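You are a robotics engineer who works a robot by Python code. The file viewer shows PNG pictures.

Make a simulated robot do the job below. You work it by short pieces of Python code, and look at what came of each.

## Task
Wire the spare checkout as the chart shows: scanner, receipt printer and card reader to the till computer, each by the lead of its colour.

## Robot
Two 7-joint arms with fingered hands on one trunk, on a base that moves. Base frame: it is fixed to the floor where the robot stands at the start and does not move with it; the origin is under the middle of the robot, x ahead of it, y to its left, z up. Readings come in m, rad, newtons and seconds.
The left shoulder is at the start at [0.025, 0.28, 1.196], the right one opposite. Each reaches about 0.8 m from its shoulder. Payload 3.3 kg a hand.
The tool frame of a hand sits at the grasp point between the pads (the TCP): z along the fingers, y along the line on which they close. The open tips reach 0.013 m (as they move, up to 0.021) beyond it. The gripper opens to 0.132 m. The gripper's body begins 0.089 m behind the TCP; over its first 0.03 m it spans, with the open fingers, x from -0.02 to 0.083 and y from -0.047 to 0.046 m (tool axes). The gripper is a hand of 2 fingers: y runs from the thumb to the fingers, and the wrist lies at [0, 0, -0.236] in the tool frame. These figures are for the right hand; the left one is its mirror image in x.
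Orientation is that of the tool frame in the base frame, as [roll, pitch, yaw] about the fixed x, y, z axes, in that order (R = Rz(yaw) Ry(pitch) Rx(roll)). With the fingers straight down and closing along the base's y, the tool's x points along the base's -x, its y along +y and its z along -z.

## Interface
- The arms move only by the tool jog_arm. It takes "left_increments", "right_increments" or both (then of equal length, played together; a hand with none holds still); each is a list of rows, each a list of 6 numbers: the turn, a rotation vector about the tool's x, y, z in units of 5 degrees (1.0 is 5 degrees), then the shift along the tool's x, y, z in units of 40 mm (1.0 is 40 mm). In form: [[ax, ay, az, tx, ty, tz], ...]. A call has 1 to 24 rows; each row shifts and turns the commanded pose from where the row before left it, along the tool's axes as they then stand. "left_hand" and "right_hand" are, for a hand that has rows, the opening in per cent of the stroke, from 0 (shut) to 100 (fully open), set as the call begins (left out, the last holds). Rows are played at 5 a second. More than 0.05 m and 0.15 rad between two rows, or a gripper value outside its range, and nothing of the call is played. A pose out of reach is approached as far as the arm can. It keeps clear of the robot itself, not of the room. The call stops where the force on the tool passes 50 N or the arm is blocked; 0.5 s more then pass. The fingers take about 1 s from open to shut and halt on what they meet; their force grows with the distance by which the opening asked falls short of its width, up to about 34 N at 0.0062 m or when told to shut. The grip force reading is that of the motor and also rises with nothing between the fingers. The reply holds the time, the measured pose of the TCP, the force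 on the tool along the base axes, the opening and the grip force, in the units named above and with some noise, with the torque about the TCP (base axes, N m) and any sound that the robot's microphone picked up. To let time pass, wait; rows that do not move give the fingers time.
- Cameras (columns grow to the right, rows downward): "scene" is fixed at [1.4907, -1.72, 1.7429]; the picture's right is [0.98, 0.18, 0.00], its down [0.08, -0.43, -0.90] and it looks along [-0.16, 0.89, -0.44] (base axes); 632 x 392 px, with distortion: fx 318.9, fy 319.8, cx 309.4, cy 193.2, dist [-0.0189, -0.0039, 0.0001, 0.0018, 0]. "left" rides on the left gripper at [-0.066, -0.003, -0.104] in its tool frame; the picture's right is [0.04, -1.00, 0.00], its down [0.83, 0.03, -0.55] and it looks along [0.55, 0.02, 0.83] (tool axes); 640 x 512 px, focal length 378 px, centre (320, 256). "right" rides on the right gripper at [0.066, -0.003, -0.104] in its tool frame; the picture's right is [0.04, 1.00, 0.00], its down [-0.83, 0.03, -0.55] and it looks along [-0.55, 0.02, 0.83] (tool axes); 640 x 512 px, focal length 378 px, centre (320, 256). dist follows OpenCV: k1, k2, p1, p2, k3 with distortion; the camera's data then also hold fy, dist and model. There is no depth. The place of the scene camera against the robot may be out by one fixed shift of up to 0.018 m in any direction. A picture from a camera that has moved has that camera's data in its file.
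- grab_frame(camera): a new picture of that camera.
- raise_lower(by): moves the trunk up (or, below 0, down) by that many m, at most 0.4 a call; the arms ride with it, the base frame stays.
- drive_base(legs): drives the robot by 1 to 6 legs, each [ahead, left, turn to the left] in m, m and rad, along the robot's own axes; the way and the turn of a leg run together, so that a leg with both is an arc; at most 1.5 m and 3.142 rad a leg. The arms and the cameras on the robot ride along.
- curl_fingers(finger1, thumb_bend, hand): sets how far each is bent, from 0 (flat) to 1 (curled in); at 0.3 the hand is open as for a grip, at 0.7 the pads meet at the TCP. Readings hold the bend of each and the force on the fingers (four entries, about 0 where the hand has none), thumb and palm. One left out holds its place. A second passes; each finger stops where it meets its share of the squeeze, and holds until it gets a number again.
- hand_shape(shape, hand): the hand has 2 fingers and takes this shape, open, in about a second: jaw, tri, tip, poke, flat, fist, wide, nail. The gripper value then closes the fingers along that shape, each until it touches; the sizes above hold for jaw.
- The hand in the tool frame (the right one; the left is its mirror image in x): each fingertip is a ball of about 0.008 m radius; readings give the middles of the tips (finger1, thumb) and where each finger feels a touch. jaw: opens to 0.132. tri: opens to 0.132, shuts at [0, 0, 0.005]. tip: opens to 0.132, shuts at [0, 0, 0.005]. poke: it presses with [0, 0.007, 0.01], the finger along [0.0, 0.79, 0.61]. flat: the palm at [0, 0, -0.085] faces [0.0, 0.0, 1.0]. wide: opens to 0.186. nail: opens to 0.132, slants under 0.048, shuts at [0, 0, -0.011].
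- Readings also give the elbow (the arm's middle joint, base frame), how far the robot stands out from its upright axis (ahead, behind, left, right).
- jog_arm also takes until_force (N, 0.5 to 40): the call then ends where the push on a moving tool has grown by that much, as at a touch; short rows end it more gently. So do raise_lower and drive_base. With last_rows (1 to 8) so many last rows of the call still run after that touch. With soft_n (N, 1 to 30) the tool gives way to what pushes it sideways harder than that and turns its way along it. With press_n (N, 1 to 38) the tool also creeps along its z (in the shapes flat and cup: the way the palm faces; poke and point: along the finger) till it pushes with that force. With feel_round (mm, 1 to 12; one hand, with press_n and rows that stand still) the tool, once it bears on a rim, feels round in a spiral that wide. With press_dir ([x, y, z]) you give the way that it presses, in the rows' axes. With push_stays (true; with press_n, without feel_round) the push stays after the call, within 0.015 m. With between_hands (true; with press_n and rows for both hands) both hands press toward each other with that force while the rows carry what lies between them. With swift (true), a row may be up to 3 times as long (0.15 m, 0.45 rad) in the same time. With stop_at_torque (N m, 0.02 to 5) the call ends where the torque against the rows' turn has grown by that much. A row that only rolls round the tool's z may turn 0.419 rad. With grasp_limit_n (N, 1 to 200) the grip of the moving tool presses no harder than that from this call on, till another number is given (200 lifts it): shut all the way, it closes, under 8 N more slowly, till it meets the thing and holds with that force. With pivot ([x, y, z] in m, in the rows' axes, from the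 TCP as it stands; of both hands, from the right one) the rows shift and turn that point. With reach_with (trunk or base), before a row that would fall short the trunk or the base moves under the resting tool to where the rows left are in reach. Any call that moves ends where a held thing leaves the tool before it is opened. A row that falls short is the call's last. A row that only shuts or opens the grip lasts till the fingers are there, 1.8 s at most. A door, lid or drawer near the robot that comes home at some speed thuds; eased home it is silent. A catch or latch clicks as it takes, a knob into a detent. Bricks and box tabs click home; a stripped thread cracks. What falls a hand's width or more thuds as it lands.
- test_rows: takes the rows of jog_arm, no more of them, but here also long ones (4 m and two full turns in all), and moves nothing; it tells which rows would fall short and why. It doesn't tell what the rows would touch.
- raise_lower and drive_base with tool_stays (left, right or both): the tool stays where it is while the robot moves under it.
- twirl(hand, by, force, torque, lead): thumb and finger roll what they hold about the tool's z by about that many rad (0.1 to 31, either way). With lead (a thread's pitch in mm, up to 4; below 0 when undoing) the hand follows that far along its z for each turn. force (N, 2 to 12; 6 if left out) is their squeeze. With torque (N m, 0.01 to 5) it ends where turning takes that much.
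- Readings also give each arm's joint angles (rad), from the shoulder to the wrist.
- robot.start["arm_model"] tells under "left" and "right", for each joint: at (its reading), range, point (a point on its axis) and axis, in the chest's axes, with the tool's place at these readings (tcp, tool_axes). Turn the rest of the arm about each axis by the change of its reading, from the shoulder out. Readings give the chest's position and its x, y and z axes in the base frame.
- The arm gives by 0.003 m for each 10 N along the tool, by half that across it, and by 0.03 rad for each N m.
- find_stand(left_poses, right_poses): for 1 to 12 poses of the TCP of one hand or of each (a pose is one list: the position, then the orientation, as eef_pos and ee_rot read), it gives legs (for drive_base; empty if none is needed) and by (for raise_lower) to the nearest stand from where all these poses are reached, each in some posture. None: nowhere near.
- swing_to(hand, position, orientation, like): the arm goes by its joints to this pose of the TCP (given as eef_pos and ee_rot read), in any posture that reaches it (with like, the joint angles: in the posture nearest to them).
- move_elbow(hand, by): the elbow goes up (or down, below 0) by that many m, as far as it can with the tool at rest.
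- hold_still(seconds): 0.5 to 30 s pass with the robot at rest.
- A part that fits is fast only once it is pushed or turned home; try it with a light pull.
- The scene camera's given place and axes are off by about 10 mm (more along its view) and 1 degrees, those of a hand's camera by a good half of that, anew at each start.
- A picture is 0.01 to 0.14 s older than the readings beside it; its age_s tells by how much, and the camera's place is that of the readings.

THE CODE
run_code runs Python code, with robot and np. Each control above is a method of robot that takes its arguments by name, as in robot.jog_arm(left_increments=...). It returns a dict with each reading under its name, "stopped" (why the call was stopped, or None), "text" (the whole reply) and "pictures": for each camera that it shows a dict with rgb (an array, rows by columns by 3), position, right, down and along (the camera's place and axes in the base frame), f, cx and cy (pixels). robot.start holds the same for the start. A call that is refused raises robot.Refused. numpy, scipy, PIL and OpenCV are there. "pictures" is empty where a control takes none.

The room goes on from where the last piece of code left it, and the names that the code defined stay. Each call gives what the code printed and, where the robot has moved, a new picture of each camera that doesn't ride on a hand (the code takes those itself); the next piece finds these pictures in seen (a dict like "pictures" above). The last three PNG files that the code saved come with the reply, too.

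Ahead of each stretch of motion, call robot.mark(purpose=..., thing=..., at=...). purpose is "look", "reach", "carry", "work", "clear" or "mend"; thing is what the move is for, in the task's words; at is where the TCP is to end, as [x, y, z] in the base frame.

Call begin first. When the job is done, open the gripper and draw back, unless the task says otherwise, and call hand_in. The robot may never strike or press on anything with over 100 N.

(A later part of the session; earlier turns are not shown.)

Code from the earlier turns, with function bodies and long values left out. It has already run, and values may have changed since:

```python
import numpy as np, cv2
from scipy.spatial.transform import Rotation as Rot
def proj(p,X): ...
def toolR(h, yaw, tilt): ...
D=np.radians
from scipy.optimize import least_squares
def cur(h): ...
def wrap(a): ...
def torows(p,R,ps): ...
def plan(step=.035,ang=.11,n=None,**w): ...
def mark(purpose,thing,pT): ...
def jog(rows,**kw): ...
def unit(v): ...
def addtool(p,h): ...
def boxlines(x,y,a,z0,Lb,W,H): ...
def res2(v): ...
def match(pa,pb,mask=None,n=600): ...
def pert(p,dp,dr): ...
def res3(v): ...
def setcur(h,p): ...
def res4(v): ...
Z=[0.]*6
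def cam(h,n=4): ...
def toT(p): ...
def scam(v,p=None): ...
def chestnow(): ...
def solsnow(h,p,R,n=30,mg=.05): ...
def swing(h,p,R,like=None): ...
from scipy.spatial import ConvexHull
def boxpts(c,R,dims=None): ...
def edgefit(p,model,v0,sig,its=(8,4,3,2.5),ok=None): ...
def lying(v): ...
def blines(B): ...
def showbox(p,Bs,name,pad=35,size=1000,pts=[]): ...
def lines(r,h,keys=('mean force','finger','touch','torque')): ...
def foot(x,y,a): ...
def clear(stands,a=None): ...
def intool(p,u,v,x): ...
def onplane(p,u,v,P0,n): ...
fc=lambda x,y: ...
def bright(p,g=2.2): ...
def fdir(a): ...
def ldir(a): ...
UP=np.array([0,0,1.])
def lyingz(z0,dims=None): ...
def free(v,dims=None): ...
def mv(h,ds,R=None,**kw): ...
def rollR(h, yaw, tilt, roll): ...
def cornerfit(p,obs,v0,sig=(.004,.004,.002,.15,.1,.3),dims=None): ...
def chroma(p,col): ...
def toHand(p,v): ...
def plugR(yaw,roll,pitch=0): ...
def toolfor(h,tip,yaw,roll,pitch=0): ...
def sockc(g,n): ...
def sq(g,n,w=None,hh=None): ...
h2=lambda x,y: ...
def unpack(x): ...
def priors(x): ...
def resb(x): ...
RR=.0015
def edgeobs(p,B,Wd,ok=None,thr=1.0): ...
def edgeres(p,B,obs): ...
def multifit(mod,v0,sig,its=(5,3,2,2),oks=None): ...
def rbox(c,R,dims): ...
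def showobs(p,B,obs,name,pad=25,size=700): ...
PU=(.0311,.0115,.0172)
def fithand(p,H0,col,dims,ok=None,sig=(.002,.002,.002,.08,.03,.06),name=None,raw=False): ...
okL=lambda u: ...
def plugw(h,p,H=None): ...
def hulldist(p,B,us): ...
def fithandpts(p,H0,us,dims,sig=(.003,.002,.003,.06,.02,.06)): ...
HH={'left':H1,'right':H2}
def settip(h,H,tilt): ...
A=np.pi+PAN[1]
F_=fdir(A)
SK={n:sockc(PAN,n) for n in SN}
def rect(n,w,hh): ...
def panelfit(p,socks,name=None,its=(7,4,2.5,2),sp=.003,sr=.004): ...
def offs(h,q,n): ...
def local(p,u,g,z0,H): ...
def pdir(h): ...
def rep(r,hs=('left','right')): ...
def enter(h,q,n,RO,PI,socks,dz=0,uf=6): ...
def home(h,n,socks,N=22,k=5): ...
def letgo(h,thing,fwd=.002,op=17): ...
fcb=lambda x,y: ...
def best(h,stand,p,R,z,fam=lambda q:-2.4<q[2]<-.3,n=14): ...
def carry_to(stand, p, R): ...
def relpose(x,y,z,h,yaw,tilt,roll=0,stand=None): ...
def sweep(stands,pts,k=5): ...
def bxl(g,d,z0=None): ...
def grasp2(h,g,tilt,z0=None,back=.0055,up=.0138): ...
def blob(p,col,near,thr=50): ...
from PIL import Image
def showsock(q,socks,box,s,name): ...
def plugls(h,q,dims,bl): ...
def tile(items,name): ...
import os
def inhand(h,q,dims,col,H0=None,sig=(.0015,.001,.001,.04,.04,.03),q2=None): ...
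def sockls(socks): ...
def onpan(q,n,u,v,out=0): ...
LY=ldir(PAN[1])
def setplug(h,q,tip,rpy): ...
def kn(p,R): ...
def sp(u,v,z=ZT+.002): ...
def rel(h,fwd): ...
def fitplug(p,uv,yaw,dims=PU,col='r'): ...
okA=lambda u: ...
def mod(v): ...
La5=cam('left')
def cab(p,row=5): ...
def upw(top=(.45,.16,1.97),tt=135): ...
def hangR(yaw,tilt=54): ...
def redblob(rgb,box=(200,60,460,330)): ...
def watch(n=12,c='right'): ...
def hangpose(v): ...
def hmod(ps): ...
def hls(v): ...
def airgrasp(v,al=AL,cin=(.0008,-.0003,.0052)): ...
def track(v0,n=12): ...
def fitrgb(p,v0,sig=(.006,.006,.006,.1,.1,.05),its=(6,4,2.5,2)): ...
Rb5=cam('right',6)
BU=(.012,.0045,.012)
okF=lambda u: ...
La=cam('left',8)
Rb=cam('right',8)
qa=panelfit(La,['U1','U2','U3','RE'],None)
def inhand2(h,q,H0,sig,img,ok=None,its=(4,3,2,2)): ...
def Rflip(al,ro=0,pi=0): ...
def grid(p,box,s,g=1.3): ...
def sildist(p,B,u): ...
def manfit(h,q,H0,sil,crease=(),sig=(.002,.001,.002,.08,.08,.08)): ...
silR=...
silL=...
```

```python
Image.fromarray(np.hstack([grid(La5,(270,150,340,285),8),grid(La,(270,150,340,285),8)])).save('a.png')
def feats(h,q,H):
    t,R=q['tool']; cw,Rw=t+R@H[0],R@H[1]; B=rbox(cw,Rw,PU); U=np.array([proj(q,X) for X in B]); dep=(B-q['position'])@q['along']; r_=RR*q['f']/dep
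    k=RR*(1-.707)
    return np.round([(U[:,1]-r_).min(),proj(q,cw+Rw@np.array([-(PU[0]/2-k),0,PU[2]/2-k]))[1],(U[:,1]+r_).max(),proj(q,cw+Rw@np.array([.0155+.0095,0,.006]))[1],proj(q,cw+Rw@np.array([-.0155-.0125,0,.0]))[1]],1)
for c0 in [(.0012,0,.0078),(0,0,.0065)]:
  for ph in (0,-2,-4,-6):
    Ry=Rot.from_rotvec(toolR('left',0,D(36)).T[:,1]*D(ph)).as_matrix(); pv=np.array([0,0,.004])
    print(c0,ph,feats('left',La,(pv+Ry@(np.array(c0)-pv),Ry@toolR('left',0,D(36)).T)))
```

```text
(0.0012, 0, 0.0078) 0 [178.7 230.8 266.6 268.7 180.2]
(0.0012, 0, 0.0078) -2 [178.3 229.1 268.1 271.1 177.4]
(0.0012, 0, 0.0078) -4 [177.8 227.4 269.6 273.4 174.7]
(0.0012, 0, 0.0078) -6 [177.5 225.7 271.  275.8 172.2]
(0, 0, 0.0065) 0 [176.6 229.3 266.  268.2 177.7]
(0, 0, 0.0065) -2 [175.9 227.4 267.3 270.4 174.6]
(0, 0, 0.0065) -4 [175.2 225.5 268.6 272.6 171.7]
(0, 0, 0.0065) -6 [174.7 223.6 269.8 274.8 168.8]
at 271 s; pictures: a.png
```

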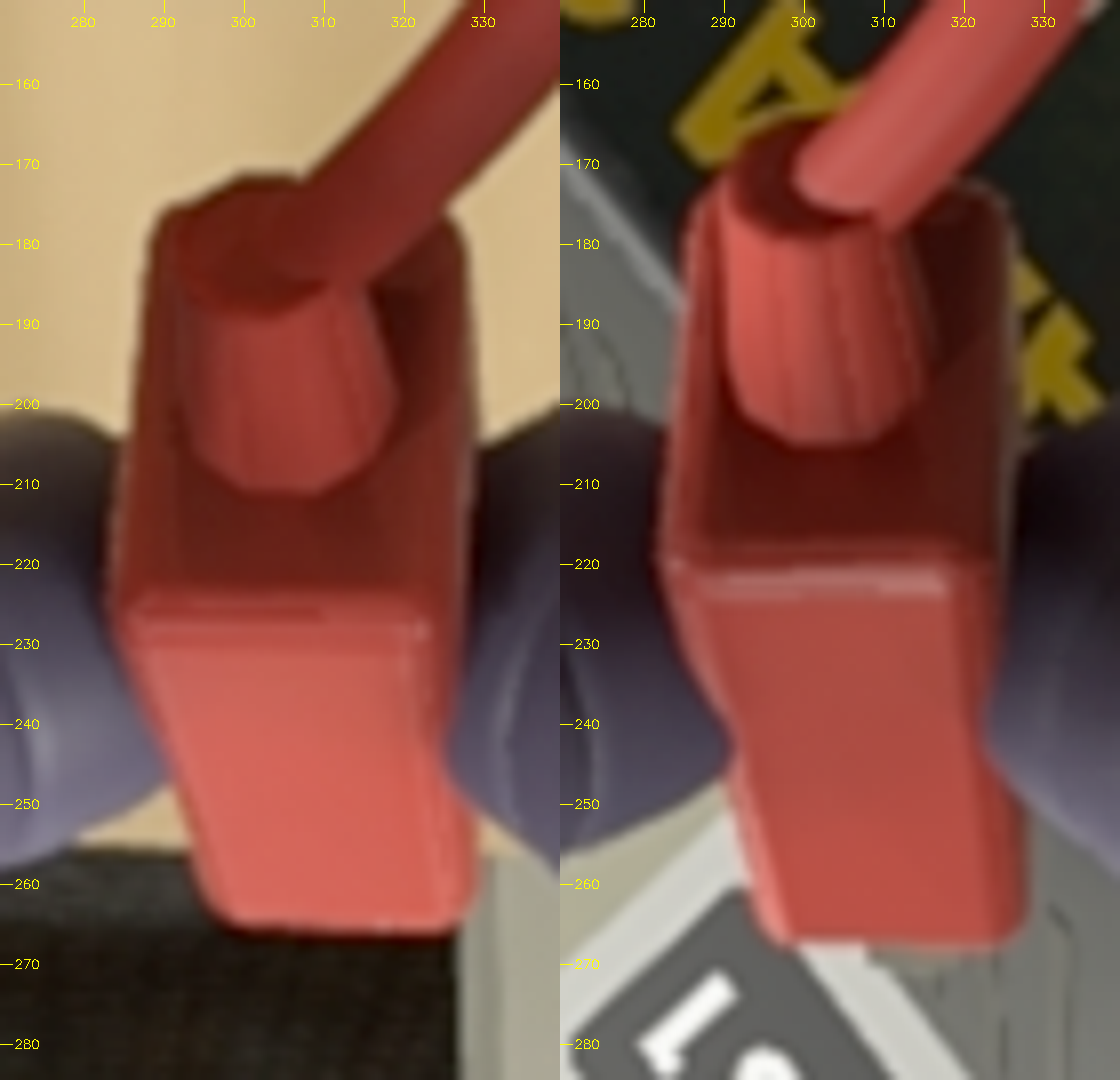

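```python
HL=HH['left']; HH['left']=(np.array([-.0002,.0002,.0072]),HL[1]@Rot.from_rotvec([D(-.8),D(1.1),0]).as_matrix())
HR=HH['right']; HH['right']=(np.array([.0005,.0008,.0042]),HR[1]@Rot.from_rotvec([0,D(-.7),0]).as_matrix())
def capfit(q,sx,uv,wpx):
    t,R=q['tool']; X=onplane(q,*uv,t+R[:,0]*sx,R[:,0]); dep=(X-q['position'])@q['along']; return (R.T@(X-t)).round(4),round(wpx/2*dep/378,4)
print('right thumb',capfit(Rb,.011,(126.7,293),97),'finger',capfit(Rb,.011,(522,303),85))
print('left thumb',capfit(La,-.011,(532,296),106),'finger',capfit(La,-.011,(99,309),96))
def kn2(p,R,sy): return round((p+R@np.array([0,sy*.040,-.032]))[2]-.0115-abs(R[2,0])*.011,4)
pl_,Rl_=np.array([0,0,.9521]),rollR('left',0,D(31.3),D(-86.3)); 
for ro,pi in [(-87,2),(-88,3),(-88.5,4),(-86,3),(-86,2)]:
    w=toolfor('left',SK['U1'],A,D(ro),D(pi)); print('L',ro,pi,kn(*w),kn2(*w,-1),w[1][2].round(3))
for ro,pi in [(-93,2),(-92,3),(-91.5,4),(-94,3),(-90,0)]:
    w=toolfor('right',SK['PR'],A,D(ro),D(pi)); print('R',ro,pi,kn2(*w,1),w[1][2].round(3))
```

```text
right thumb (array([ 0.011 , -0.0416, -0.0453]), np.float64(0.0098)) finger (array([ 0.011 ,  0.0405, -0.0432]), np.float64(0.009))
left thumb (array([-0.011 , -0.0437, -0.0434]), np.float64(0.0099)) finger (array([-0.011 ,  0.0388, -0.0433]), np.float64(0.0093))
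L -87 2 0.9012 0.9 [-0.005  1.    -0.022]
L -88 3 0.901 0.9 [-0.029  0.999 -0.016]
L -88.5 4 0.9014 0.9004 [-0.048  0.999 -0.017]
L -86 3 0.9032 0.9014 [-0.011  0.999 -0.046]
L -86 2 0.9022 0.9007 [ 0.004  0.999 -0.037]
R -93 2 0.9047 [ 0.012 -0.993 -0.119]
R -92 3 0.9052 [-0.013 -0.993 -0.119]
R -91.5 4 0.9058 [-0.031 -0.992 -0.125]
R -94 3 0.9062 [ 0.012 -0.99  -0.143]
R -90 0 0.9014 [-0.002 -0.998 -0.057]
at 271 s; pictures: none, as the robot has not moved
```

```python
KN={'left':((0,-.0437,-.0434),.0099),'right':((0,.0405,-.0432),.0093)}
def kn3(h,p,R): return round((p+R@np.array(KN[h][0]))[2]-KN[h][1]-abs(R[2,0])*.011,4)
for ro,pi in [(-87,3),(-87,4),(-87,5),(-86,4),(-86,5),(-85,3),(-85,4)]:
    w=toolfor('left',SK['U1'],A,D(ro),D(pi)); print('L',ro,pi,kn3('left',*w),w[0][2].round(4),w[1][2].round(3))
for ro,pi in [(-90,0),(-91,1),(-91,1.5),(-92,1),(-92,2)]:
    w=toolfor('right',SK['PR'],A,D(ro),D(pi)); print('R',ro,pi,kn3('right',*w),w[0][2].round(4))
ROL,PIL,ROR,PIR=D(-86.3),D(4.3),D(-91.3),D(1.3)
setcur('left',qa)
wl=[toolfor('left',SK['U1']-F_*.055+UP*.03+LY*.008,A,D(-78),D(3)),toolfor('left',SK['U1']-F_*.035+UP*.006+LY*.003,A,D(-85),PIL),toolfor('left',SK['U1']-F_*.010+UP*.001,A,ROL,PIL)]
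wr=[toolfor('right',SK['PR']-F_*.04+UP*.02,A,D(-95),D(4)),toolfor('right',SK['PR']-F_*.012+UP*.002,A,ROR,PIR)]
rows=plan(step=.016,ang=.07,left=wl,right=wr); print(len(rows['left_increments']))
print(robot.test_rows(**rows)['text'].split('\n')[0])
print(robot.test_rows(**plan(step=.02,ang=.08,left=wl+[toolfor('left',SK['U1']+F_*.022,A,ROL,PIL)],right=wr+[toolfor('right',SK['PR']+F_*.022,A,ROR,PIR)]))['text'].split('\n')[0])
p_,R_=toolfor('right',SK['PR']+F_*.012,A,ROR,PIR); cpos=p_+R_@np.array([.066,0,-.104]); print('right camera at home: out',((SK['PR']-cpos)@F_).round(3),'lateral',((cpos-SK['PR'])@LY).round(3),cpos.round(3))
```

```text
L -87 3 0.899 0.9514 [-0.02   0.999 -0.031]
L -87 4 0.8998 0.952 [-0.035  0.999 -0.04 ]
L -87 5 0.9006 0.9525 [-0.05   0.998 -0.049]
L -86 4 0.9006 0.9521 [-0.026  0.998 -0.055]
L -86 5 0.9014 0.9526 [-0.041  0.997 -0.063]
L -85 3 0.9007 0.9516 [-0.002  0.998 -0.061]
L -85 4 0.9015 0.9522 [-0.017  0.997 -0.07 ]
R -90 0 0.9038 0.951
R -91 1 0.9055 0.9516
R -91 1.5 0.906 0.9519
R -92 1 0.906 0.9517
R -92 2 0.9072 0.9522
11
every row is in reach
every row is in reach
right camera at home: out 0.047 lateral 0.122 [1.111 0.452 0.961]
at 271 s; pictures: scene
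```

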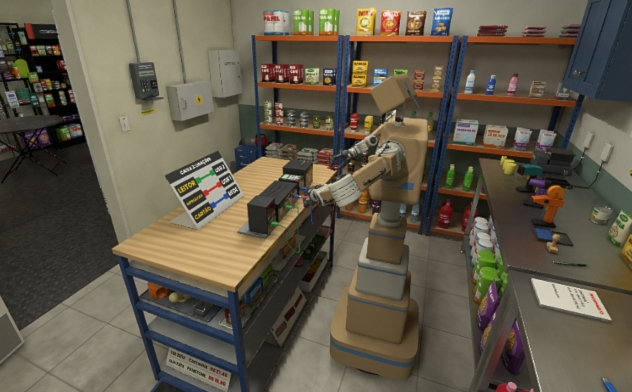

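```python
ROL,PIL,ROR,PIR=D(-86),D(4.2),D(-90.5),D(.5)
wl=[toolfor('left',SK['U1']-F_*.055+UP*.03+LY*.008,A,D(-78),D(3)),toolfor('left',SK['U1']-F_*.035+UP*.007+LY*.003,A,D(-84.5),PIL),toolfor('left',SK['U1']-F_*.009+UP*.002,A,ROL,PIL)]
wr=[toolfor('right',SK['PR']-F_*.04+UP*.02,A,D(-95),D(4)),toolfor('right',SK['PR']-F_*.012+UP*.001,A,ROR,PIR)]
rows=plan(step=.016,ang=.07,left=wl,right=wr)
for k in rows: rows[k]=rows[k]+[Z]
mark('carry','red lead',wl[-1][0])
r=jog(rows); lines(r,'left',('touch',)); lines(r,'right',('touch',))
print('err',(cur('left')[0]-wl[-1][0]).round(4),(cur('right')[0]-wr[-1][0]).round(4))
qa=panelfit(cam('left',6),['U1','U2','U3','RE'],None); offs('left',qa,'U1')
Rb=cam('right',6)
Image.fromarray(np.hstack([bright(qa,1.3)['rgb'],bright(Rb,1.3)['rgb']])).resize((1920,768),Image.LANCZOS).save('b.png')
tile([(qa,(270,160,360,330),5.5,plugls('left',qa,PU,BU)+sockls(['U1'])),(Rb,(280,80,380,250),5.5,plugls('right',Rb,PU,BU)+sockls(['PR','CA']))],'a.png'); os.remove('t.png')
```

```text
t 274.0 stopped: None base [1.612 0.122] 184.0 chest z 1.3126 out [0.5, 0.297, 0.527, 0.552]
  left [ 1.1445 -0.1268  0.956 ] yaw 128.2 tilt 86.6 roll 86.3 F [-0.2 -0.5 -0.5] w 0.0083 g 15.2 q [0.771, 0.771, -1.726, 1.045, 0.689, 0.761, 1.337] elb [ 1.47 -0.35  1.15]
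  right [1.1153 0.3349 0.9506] yaw -127.6 tilt 86.0 roll -86.0 F [-0.1  0.4 -0.4] w 0.0078 g 33.7 q [0.822, 0.848, -2.016, 1.255, 0.969, 0.335, -1.799] elb [1.41 0.59 1.16]
['left_touch: [[0.0005, 0.0075, 0.0043], [-0.0007, -0.0049, 0.0037]]']
['right_touch: [[-0.0002, 0.0082, 0.0039], [-0.0001, -0.0046, 0.0043]]']
err [-0.0011  0.0003  0.0018] [ 0.0004  0.002  -0.0017]
panel fit [-0.8 -1.3  0.6] [-0.06 -0.01  0.03] 142 0.13
tip: out 9.2  +Y 0.1  up 3.4 mm roll,pitch,yaw-err -85.7 4.2 0.0
at 274 s; pictures: scene, b.png, a.png
```

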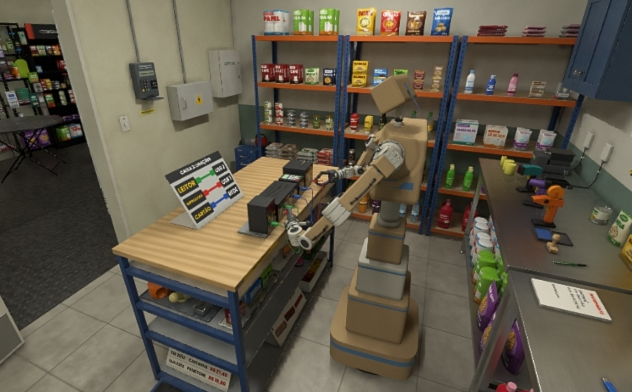

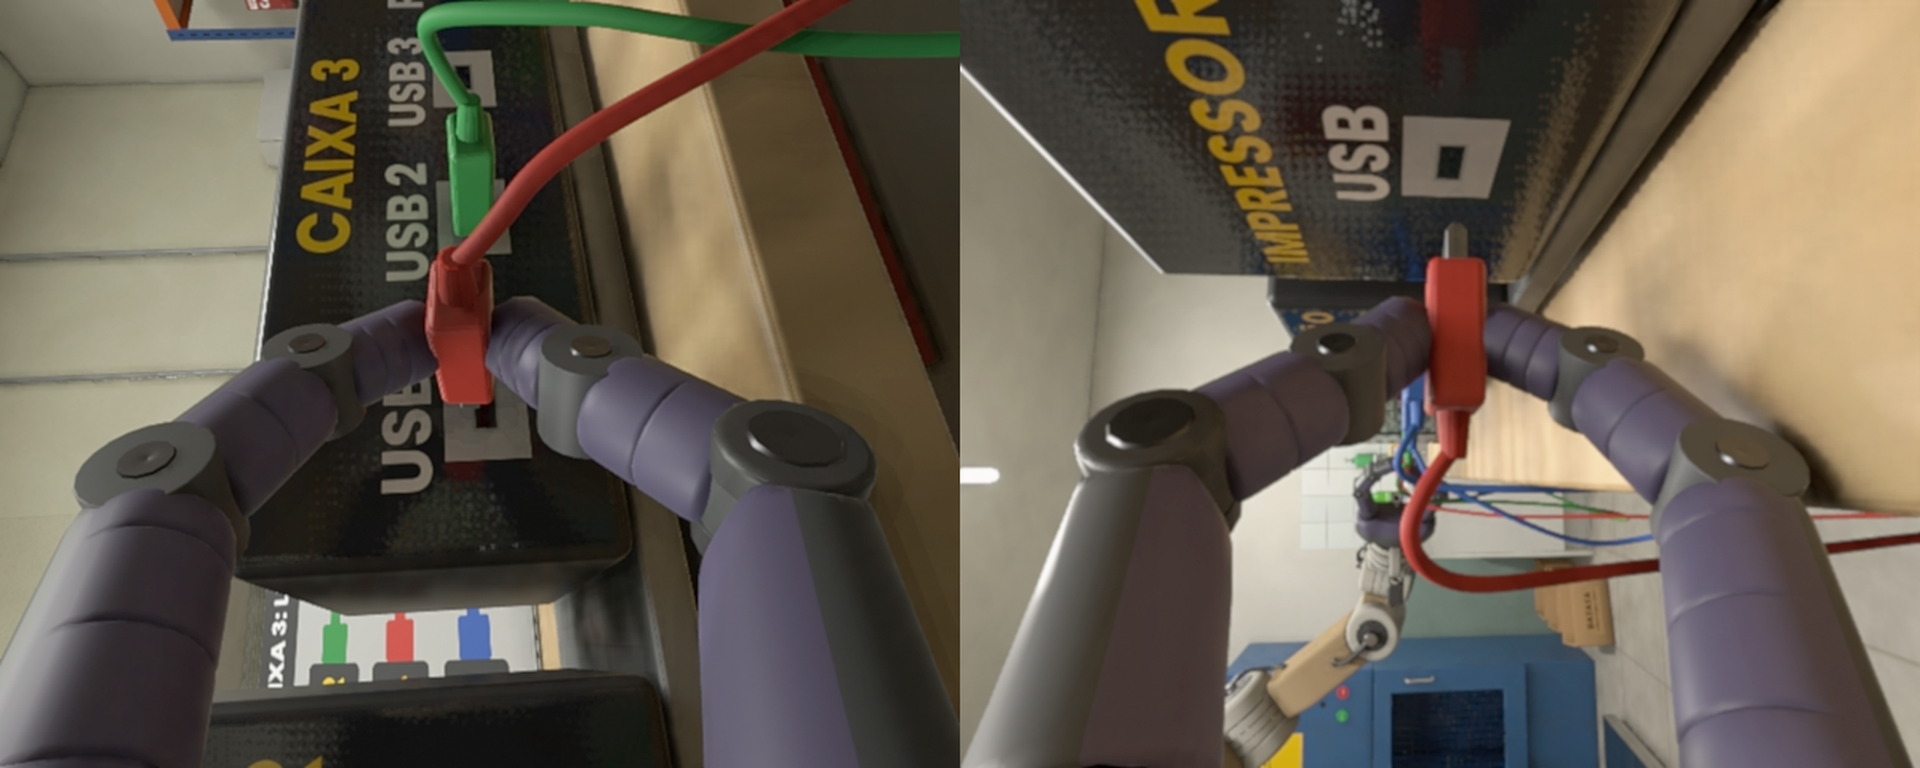

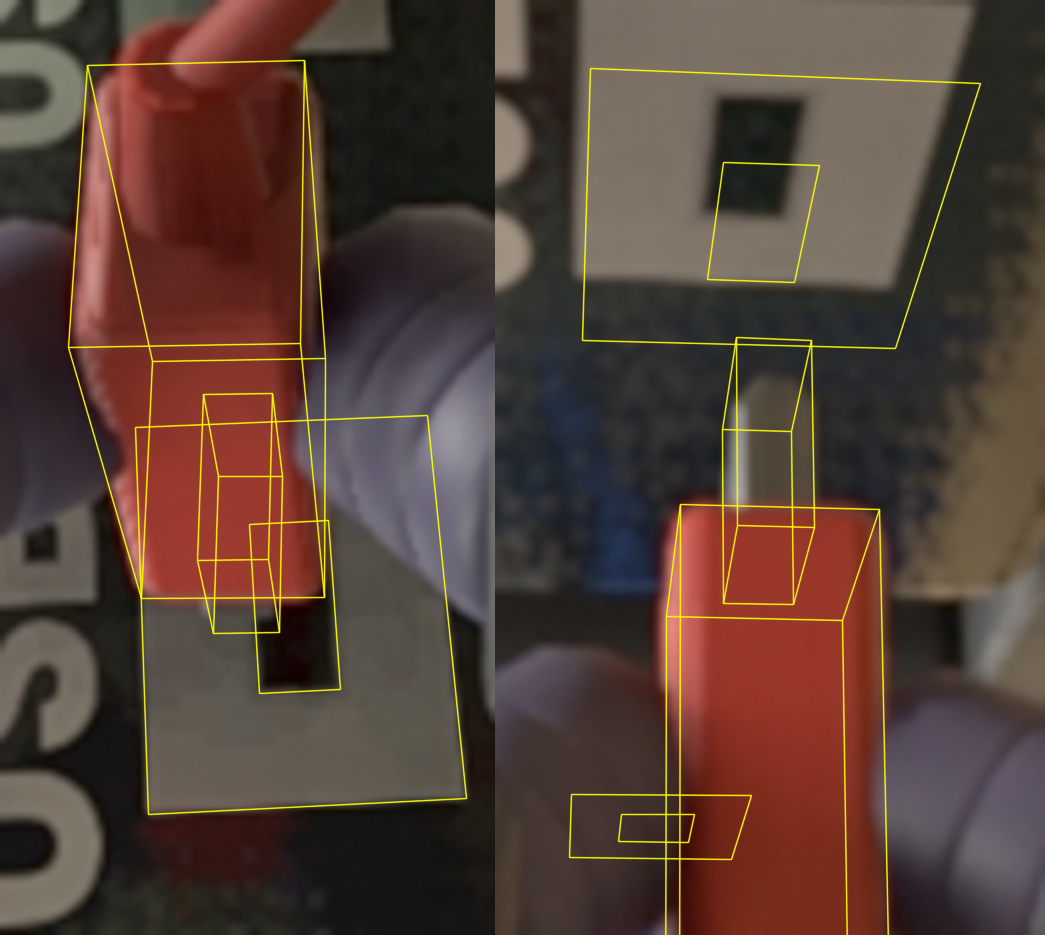

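```python
PR0=SK['PR'].copy(); SK['PR']=PR0+F_*.0025+LY*.0035+UP*.0005
qb=panelfit(Rb,['PR'],None,sp=.005,sr=.003); offs('right',qb,'PR')
tile([(qb,(280,60,380,200),7,plugls('right',qb,PU,BU)+sockls(['PR'])),(qa,(280,230,350,320),10,[])],'a.png'); os.remove('t.png')
print(kn3('left',*qa['tool']),kn3('right',*qb['tool']))
```

```text
panel fit [ 0.8  0.9 -0.1] [ 0.02 -0.   -0.04] 124 0.13
tip: out 15.6  +Y -0.8  up -0.5 mm roll,pitch,yaw-err -90.5 0.5 -0.0
0.9045 0.9046
at 274 s; pictures: a.png
```

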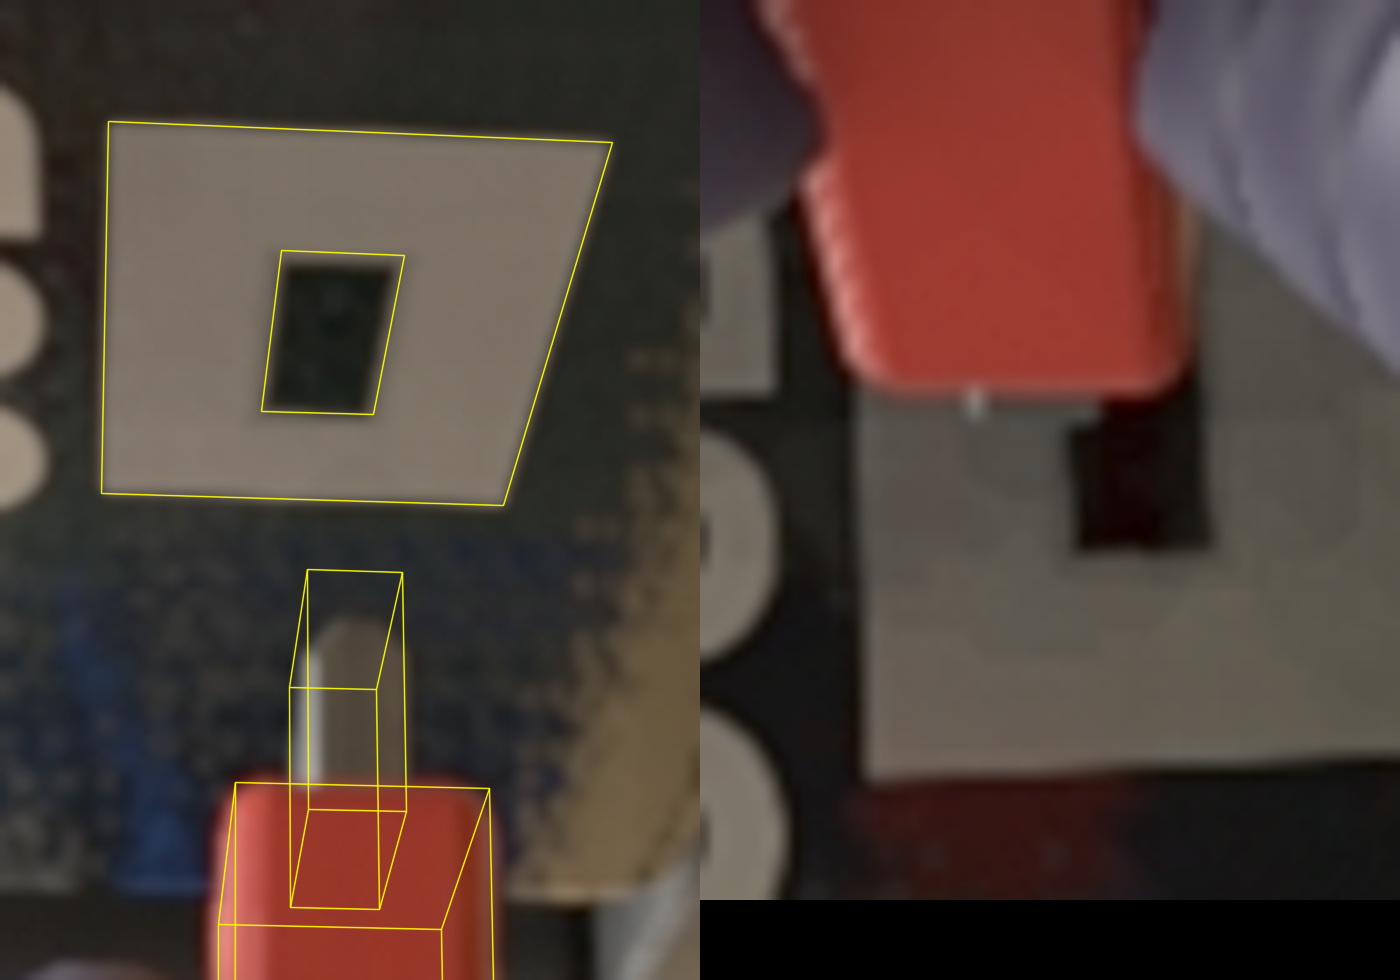

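```python
HH['right']=(HR[0]+np.array([-.0001,0,.0002]),HH['right'][1]); offs('right',qb,'PR')
setcur('left',qa); setcur('right',qb)
pl=[toolfor('left',SK['U1']-F_*d+UP*z,A,ROL,PIL) for d,z in [(.007,.002),(.004,.001),(.002,.0006),(.002,.0006)]]
pr=[toolfor('right',SK['PR']-F_*d,A,ROR,PIR) for d in (.010,.005,.0025,.0025)]
mark('work','red lead',toolfor('left',SK['U1']+F_*.012,A,ROL,PIL)[0])
r=jog({'left_increments':torows(*cur('left'),pl),'right_increments':torows(*cur('right'),pr)})
qa=panelfit(cam('left',6),['U1','U2','U3'],None); offs('left',qa,'U1')
qb=panelfit(cam('right',6),['PR'],None); offs('right',qb,'PR')
tile([(qa,(280,230,350,320),9,sockls(['U1'])),(qb,(290,100,370,190),9,plugls('right',qb,PU,BU)+sockls(['PR']))],'a.png')
tile([(qa,(280,230,350,320),9,[]),(qb,(290,100,370,190),9,[])],'b.png'); os.remove('t.png')
```

```text
tip: out 16.0  +Y 0.6  up -0.4 mm roll,pitch,yaw-err -90.5 0.5 -0.0
t 276.1 stopped: None base [1.612 0.122] 184.0 chest z 1.3126 out [0.512, 0.297, 0.515, 0.546]
  left [ 1.1365 -0.1285  0.9512] yaw 127.7 tilt 87.2 roll 86.7 F [ 0.9 -0.4 -0.2] w 0.0083 g 15.1 q [0.749, 0.726, -1.681, 0.96, 0.686, 0.808, 1.354] elb [ 1.47 -0.34  1.14]
  right [1.1035 0.3312 0.9528] yaw -127.6 tilt 86.0 roll -86.0 F [-0.5  0.1 -1.4] w 0.0078 g 34.0 q [0.831, 0.822, -1.995, 1.208, 0.946, 0.346, -1.772] elb [1.41 0.59 1.16]
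panel fit [ 0.7 -0.6  0.5] [-0.09 -0.03 -0.05] 133 0.13
tip: out 1.2  +Y -0.4  up -0.5 mm roll,pitch,yaw-err -86.3 4.2 0.0
panel fit [1.1 0.3 0. ] [ 0.02 -0.01 -0.47] 109 0.12
tip: out 2.4  +Y -1.3  up 0.9 mm roll,pitch,yaw-err -90.4 0.6 -0.3
at 277 s; pictures: scene, a.png, b.png
```

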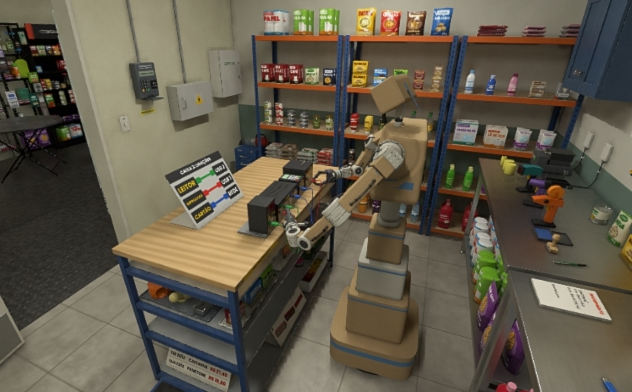

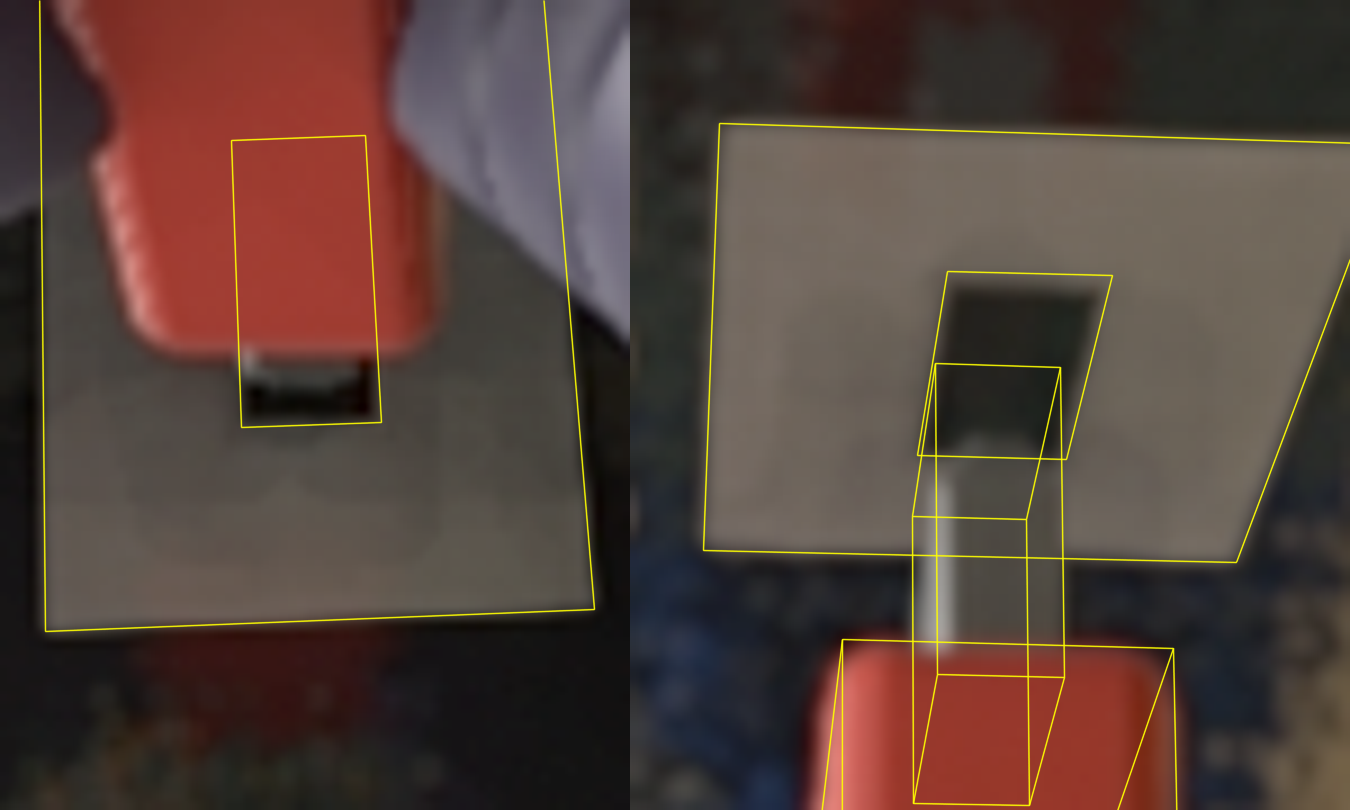

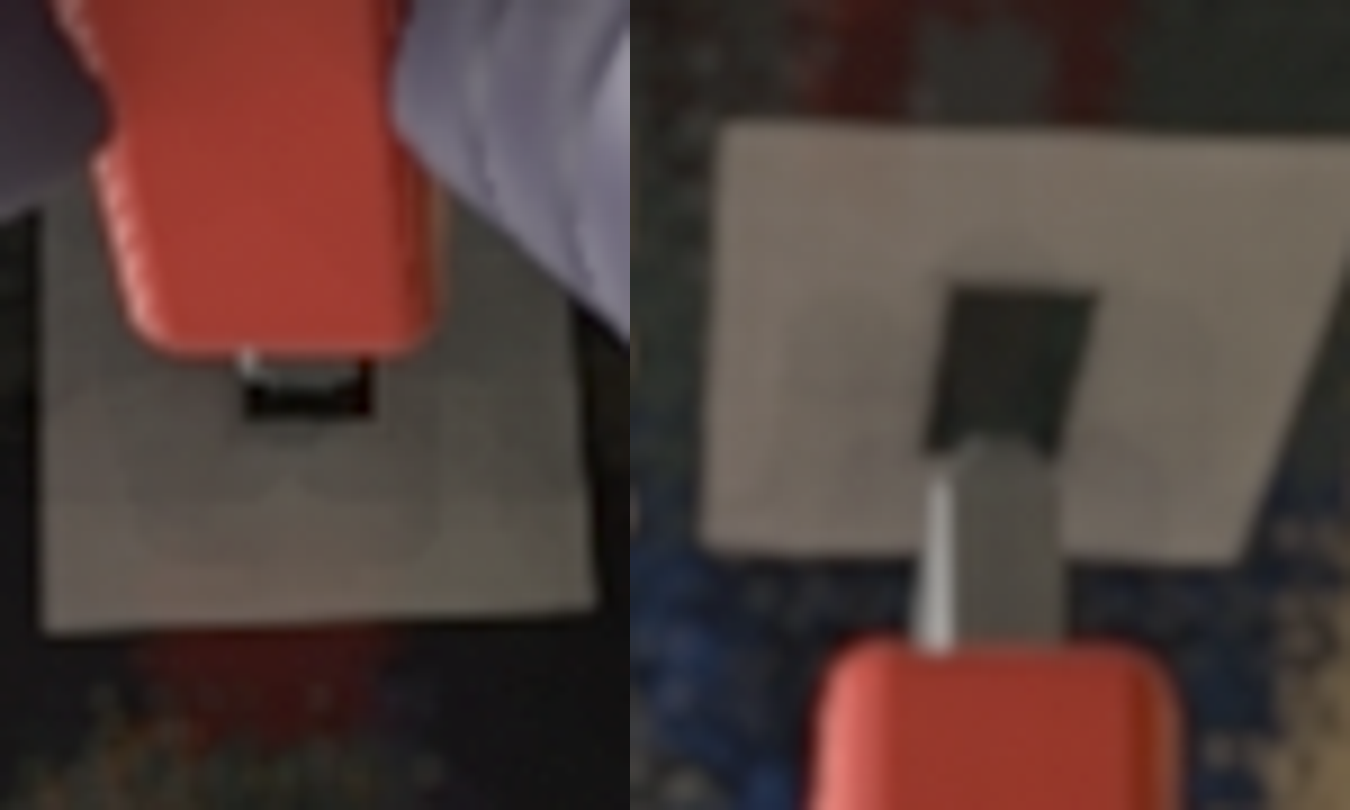

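```python
setcur('left',qa)
r=mv('left',[F_*d+LY*.0002 for d in (.002,.004,.006,.008,.010,.012,.014)],until_force=8); lines(r,'left',('torque','touch'))
qa=panelfit(cam('left',6),['U1','U2','U3'],None); offs('left',qa,'U1')
tile([(qa,(270,160,350,320),6,[])],'b.png'); os.remove('t.png')
```

```text
t 278.7 stopped: stopped in row 6 (left hand): the force on the tool changed by as much as was asked; the commanded pose now lies on the row's line, as far along as the tool got base [1.612 0.122] 184.0 chest z 1.3119 out [0.513, 0.298, 0.509, 0.545]
  left [ 1.1342 -0.1271  0.951 ] yaw 127.5 tilt 86.9 roll 86.4 F [2.8 0.1 0.9] w 0.009 g 34.0 q [0.75, 0.705, -1.66, 0.915, 0.668, 0.838, 1.363] elb [ 1.46 -0.34  1.13]
['left_wrist_torque: [-0.03, -0.04, 0.03]', 'left_touch: [[0.0003, 0.0071, 0.0043], [0.0, -0.0053, 0.0026]]']
panel fit [ 0.2 -0.1  1.1] [-0.05 -0.01 -0.14] 125 0.13
tip: out -3.5  +Y 0.1  up -0.9 mm roll,pitch,yaw-err -86.2 4.4 -0.3
at 279 s; pictures: scene, b.png
```

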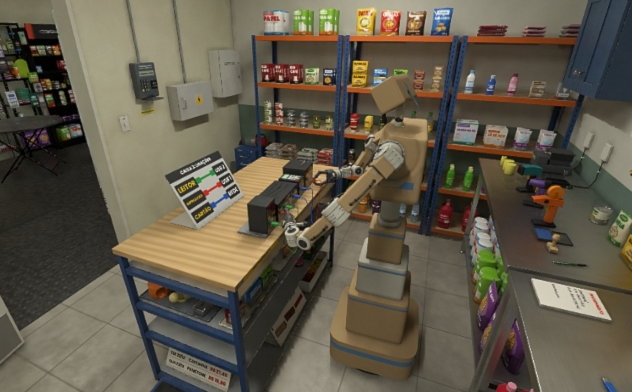

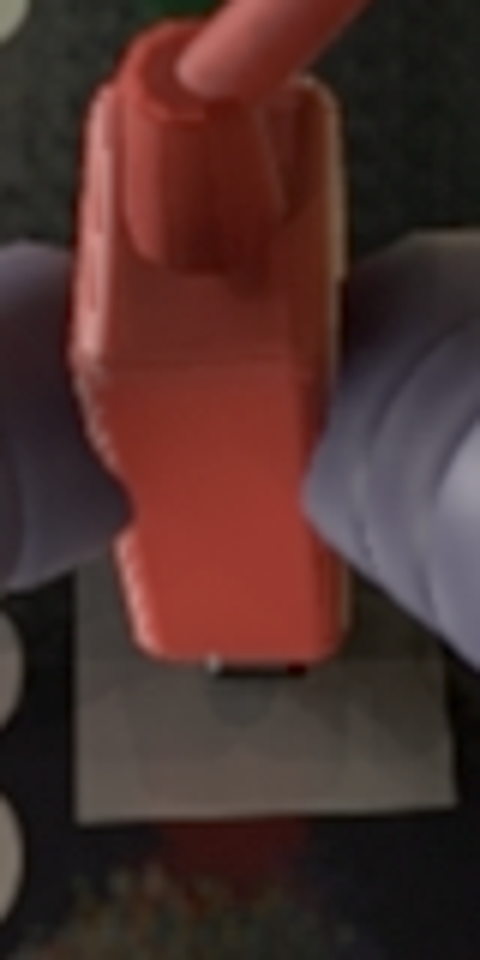

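```python
setcur('left',qa); tip,e=plugw('left',qa)
ps=[toolfor('left',tip+UP*z,A,D(ro),D(pi)) for ro,pi,z in [(-86.2,4.1,.0003),(-86.2,3.7,.0006)]+[(-86.2,3.3,.0009)]*5]
print(kn3('left',*cur('left')),kn3('left',*ps[-1]))
r=jog({'left_increments':torows(*cur('left'),ps)},press_n=24,press_dir=pdir('left')); lines(r,'left',('mean','torque','touch'))
qa=panelfit(cam('left',6),['U1','U2','U3'],None); offs('left',qa,'U1')
tile([(qa,(270,160,350,320),6,[])],'b.png'); os.remove('t.png')
```

```text
0.8998 0.8999
t 280.3 stopped: None base [1.612 0.122] 184.0 chest z 1.3122 out [0.514, 0.298, 0.501, 0.544]
  left [ 1.1308 -0.1266  0.9513] yaw 127.4 tilt 87.1 roll 86.8 F [25.   1.2  8. ] w 0.0098 g 34.0 q [0.744, 0.679, -1.635, 0.867, 0.66, 0.864, 1.363] elb [ 1.46 -0.33  1.13]
['left_mean force: [23.09, -3.38, 6.37]', 'left_wrist_torque: [-0.3, -0.29, 0.08]', 'left_touch: [[0.0002, 0.0071, 0.0042], [0.0, -0.0052, 0.0028]]']
panel fit [0.7 0.8 0.1] [-0.02 -0.02  0.11] 116 0.13
tip: out -4.7  +Y 0.8  up -0.5 mm roll,pitch,yaw-err -86.2 3.8 -0.3
at 280 s; pictures: scene, b.png
```

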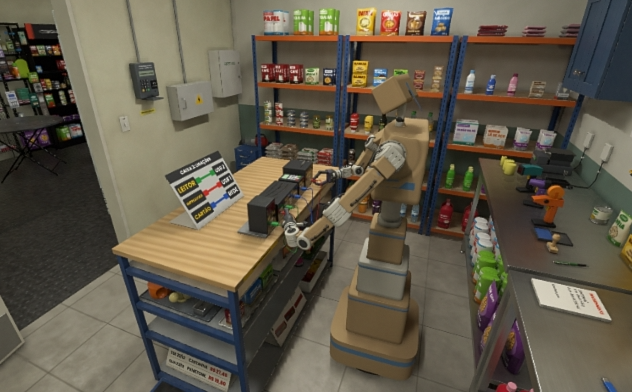

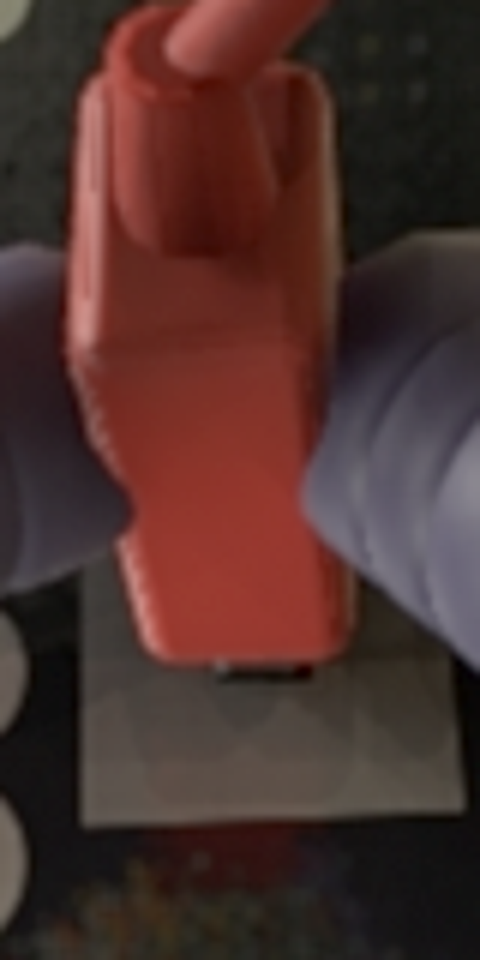

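```python
mark('mend','red lead',cur('left')[0])
r=mv('left',[-F_*.005,-F_*.009,-F_*.0105,-F_*.0105]); lines(r,'left',('mean','torque','touch'))
qa=panelfit(cam('left',6),['U1','U2','U3'],None); offs('left',qa,'U1'); print(qa['tool'][0],qa['tool'][1][2])
Image.fromarray(grid(qa,(270,155,350,310),7)).save('b.png')
```

```text
t 281.3 stopped: None base [1.612 0.122] 184.0 chest z 1.3123 out [0.513, 0.298, 0.507, 0.545]
  left [ 1.132  -0.1285  0.9519] yaw 127.4 tilt 87.4 roll 87.3 F [ 3.7 -0.3  2.8] w 0.0098 g 34.2 q [0.742, 0.702, -1.648, 0.915, 0.672, 0.836, 1.347] elb [ 1.46 -0.34  1.13]
['left_wrist_torque: [-0.26, -0.13, -0.07]', 'left_touch: [[0.0005, 0.007, 0.0038], [0.0002, -0.0049, 0.0024]]']
panel fit [-1.2  0.1  0.8] [ 0.02 -0.02  0.  ] 122 0.12
tip: out -3.7  +Y 0.5  up -0.0 mm roll,pitch,yaw-err -86.1 3.3 0.1
[ 1.1329 -0.1275  0.9516] [-0.0168  0.9988 -0.0463]
at 282 s; pictures: scene, b.png
```

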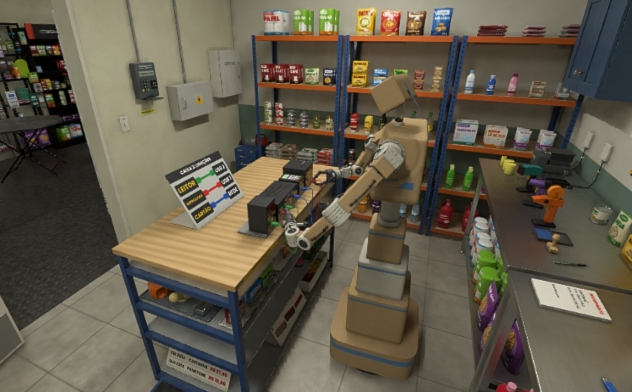

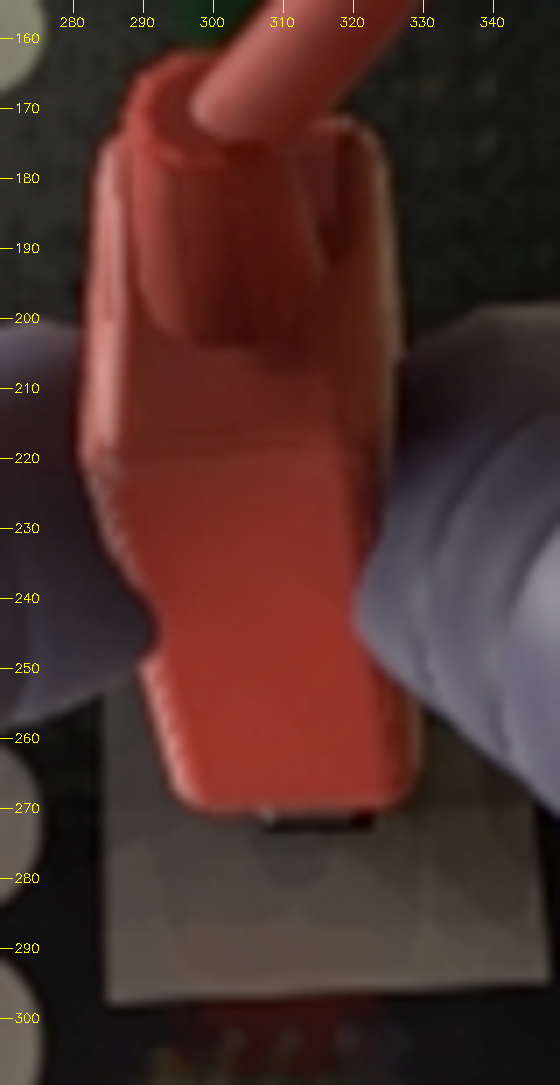

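```python
setcur('left',qa); t,R=cur('left'); pv=t+R@np.array([0,0,.004])
def about(dp,dr,dz):
    Rw=Rot.from_rotvec(-LY*D(dp)).as_matrix()@Rot.from_rotvec(F_*D(dr)).as_matrix(); return pv+Rw@(t-pv)+UP*dz,Rw@R
ps=[about(2.3,.4,-.0002),about(4.7,.8,-.0011),about(4.7,.8,-.0011)]
print(np.degrees(Rot.from_matrix(ps[-1][1]@HH['left'][1]).as_euler('xyz')).round(1),kn3('left',t,R),kn3('left',*ps[-1]))
r=jog({'left_increments':torows(t,R,ps)},grasp_limit_n=5); lines(r,'left',('mean','torque','touch','finger'))
qa=panelfit(cam('left',6),['U1','U2','U3'],None); offs('left',qa,'U1'); print(qa['tool'][0],qa['tool'][1][2])
Image.fromarray(grid(qa,(270,155,350,310),7)).save('b.png')
```

```text
[ -85.3    8.  -175.7] 0.8999 0.901
t 283.2 stopped: None base [1.612 0.122] 184.0 chest z 1.3123 out [0.513, 0.298, 0.521, 0.545]
  left [ 1.1323 -0.1284  0.9517] yaw 129.8 tilt 84.7 roll 83.2 F [ 2.9 -0.3  0.8] w 0.01 g 6.6 q [0.794, 0.747, -1.703, 1.0, 0.613, 0.777, 1.37] elb [ 1.46 -0.35  1.15]
['left_wrist_torque: [0.0, 0.03, 0.02]', 'left_finger forces: [8.6, 0.0, 0.0, 0.1, 7.3, 0.0]', 'left_fingertips: [[0.0004, 0.0109, 0.0048], [-0.0002, -0.0117, 0.0037]]', 'left_touch: [[-0.0006, 0.0069, 0.0052], [0.0004, -0.0054, 0.0044]]']
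panel fit [-0.7  0.1 -0. ] [-0.04 -0.02 -0.04] 155 0.12
tip: out -3.3  +Y 0.7  up -2.9 mm roll,pitch,yaw-err -85.5 7.6 -0.0
[ 1.1331 -0.1273  0.9511] [-0.0756  0.9928 -0.0932]
at 284 s; pictures: scene, b.png
```

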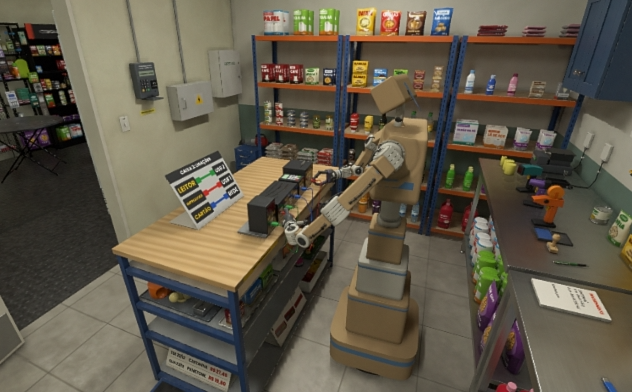

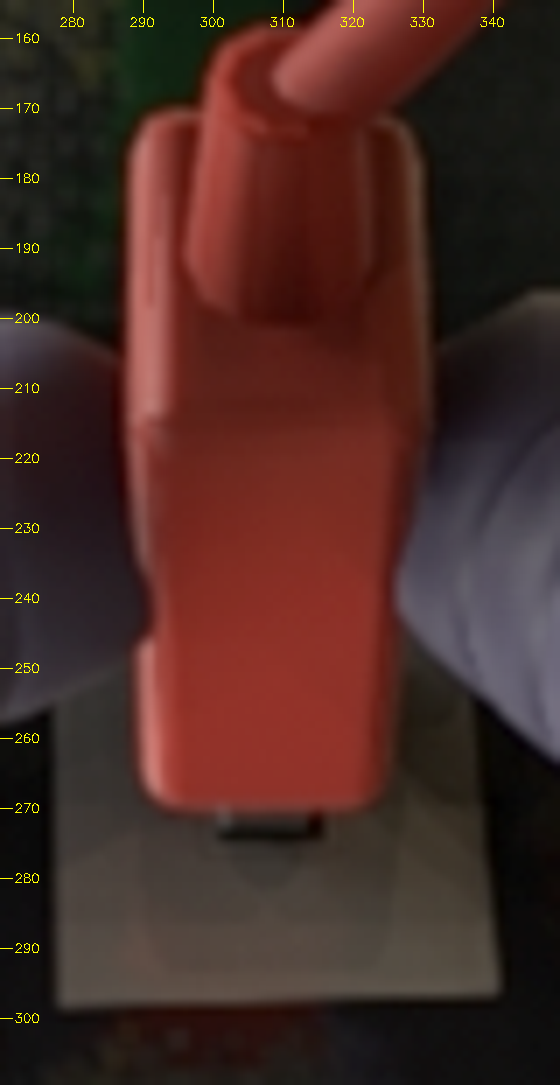

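```python
silL=[(294,170.3),(325,171.3),(287.8,180),(287.3,200),(287.5,215),(289.3,250),(289.6,262),(298,270.2),(318,269.8),(325.5,255),(324.8,263),(330.2,182),(331.2,200),(331.3,213)]
Hm=manfit('left',qa,HH['left'],silL,[((-1,1),(300,214.5)),((-1,1),(320,214))],sig=(.001,.001,.001,.15,.15,.15))
tip,e=plugw('left',qa,Hm); d=tip-SK['U1']; print('tip',np.round([-d@F_*1e3,d@LY*1e3,d[2]*1e3],1),e.round(1),np.degrees(wrap(D(e[2])-A)).round(1))
t,R=qa['tool']; cw=t+R@Hm[0]; print('centre',np.round([(SK['U1']-cw)@F_,(cw-SK['U1'])@LY,cw[2]-.95],4))
H_=HH['left']; HH['left']=Hm
tile([(qa,(270,150,350,310),6.5,plugls('left',qa,PU,BU)+sockls(['U1']))],'a.png'); os.remove('t.png'); HH['left']=H_
```

```text
left [-1.19  0.41  0.61] [ 3.73 -6.68 -3.62] c [-0.9 -0.2  6.1] res [-0.7 -0.8  5.8  0.2 -3.6  0.1  1.9  1.8 -2.2 -1.1 -1.1 -1.1  2.9  4.4
  1.3 -1.2] sd [0.5 0.1 0.3] [0.5 0.5 0.3]
tip [-2.1 -2.9 -1. ] [ -81.2    3.2 -169.6] 6.2
centre [0.0252 0.0001 0.0005]
at 284 s; pictures: a.png
```

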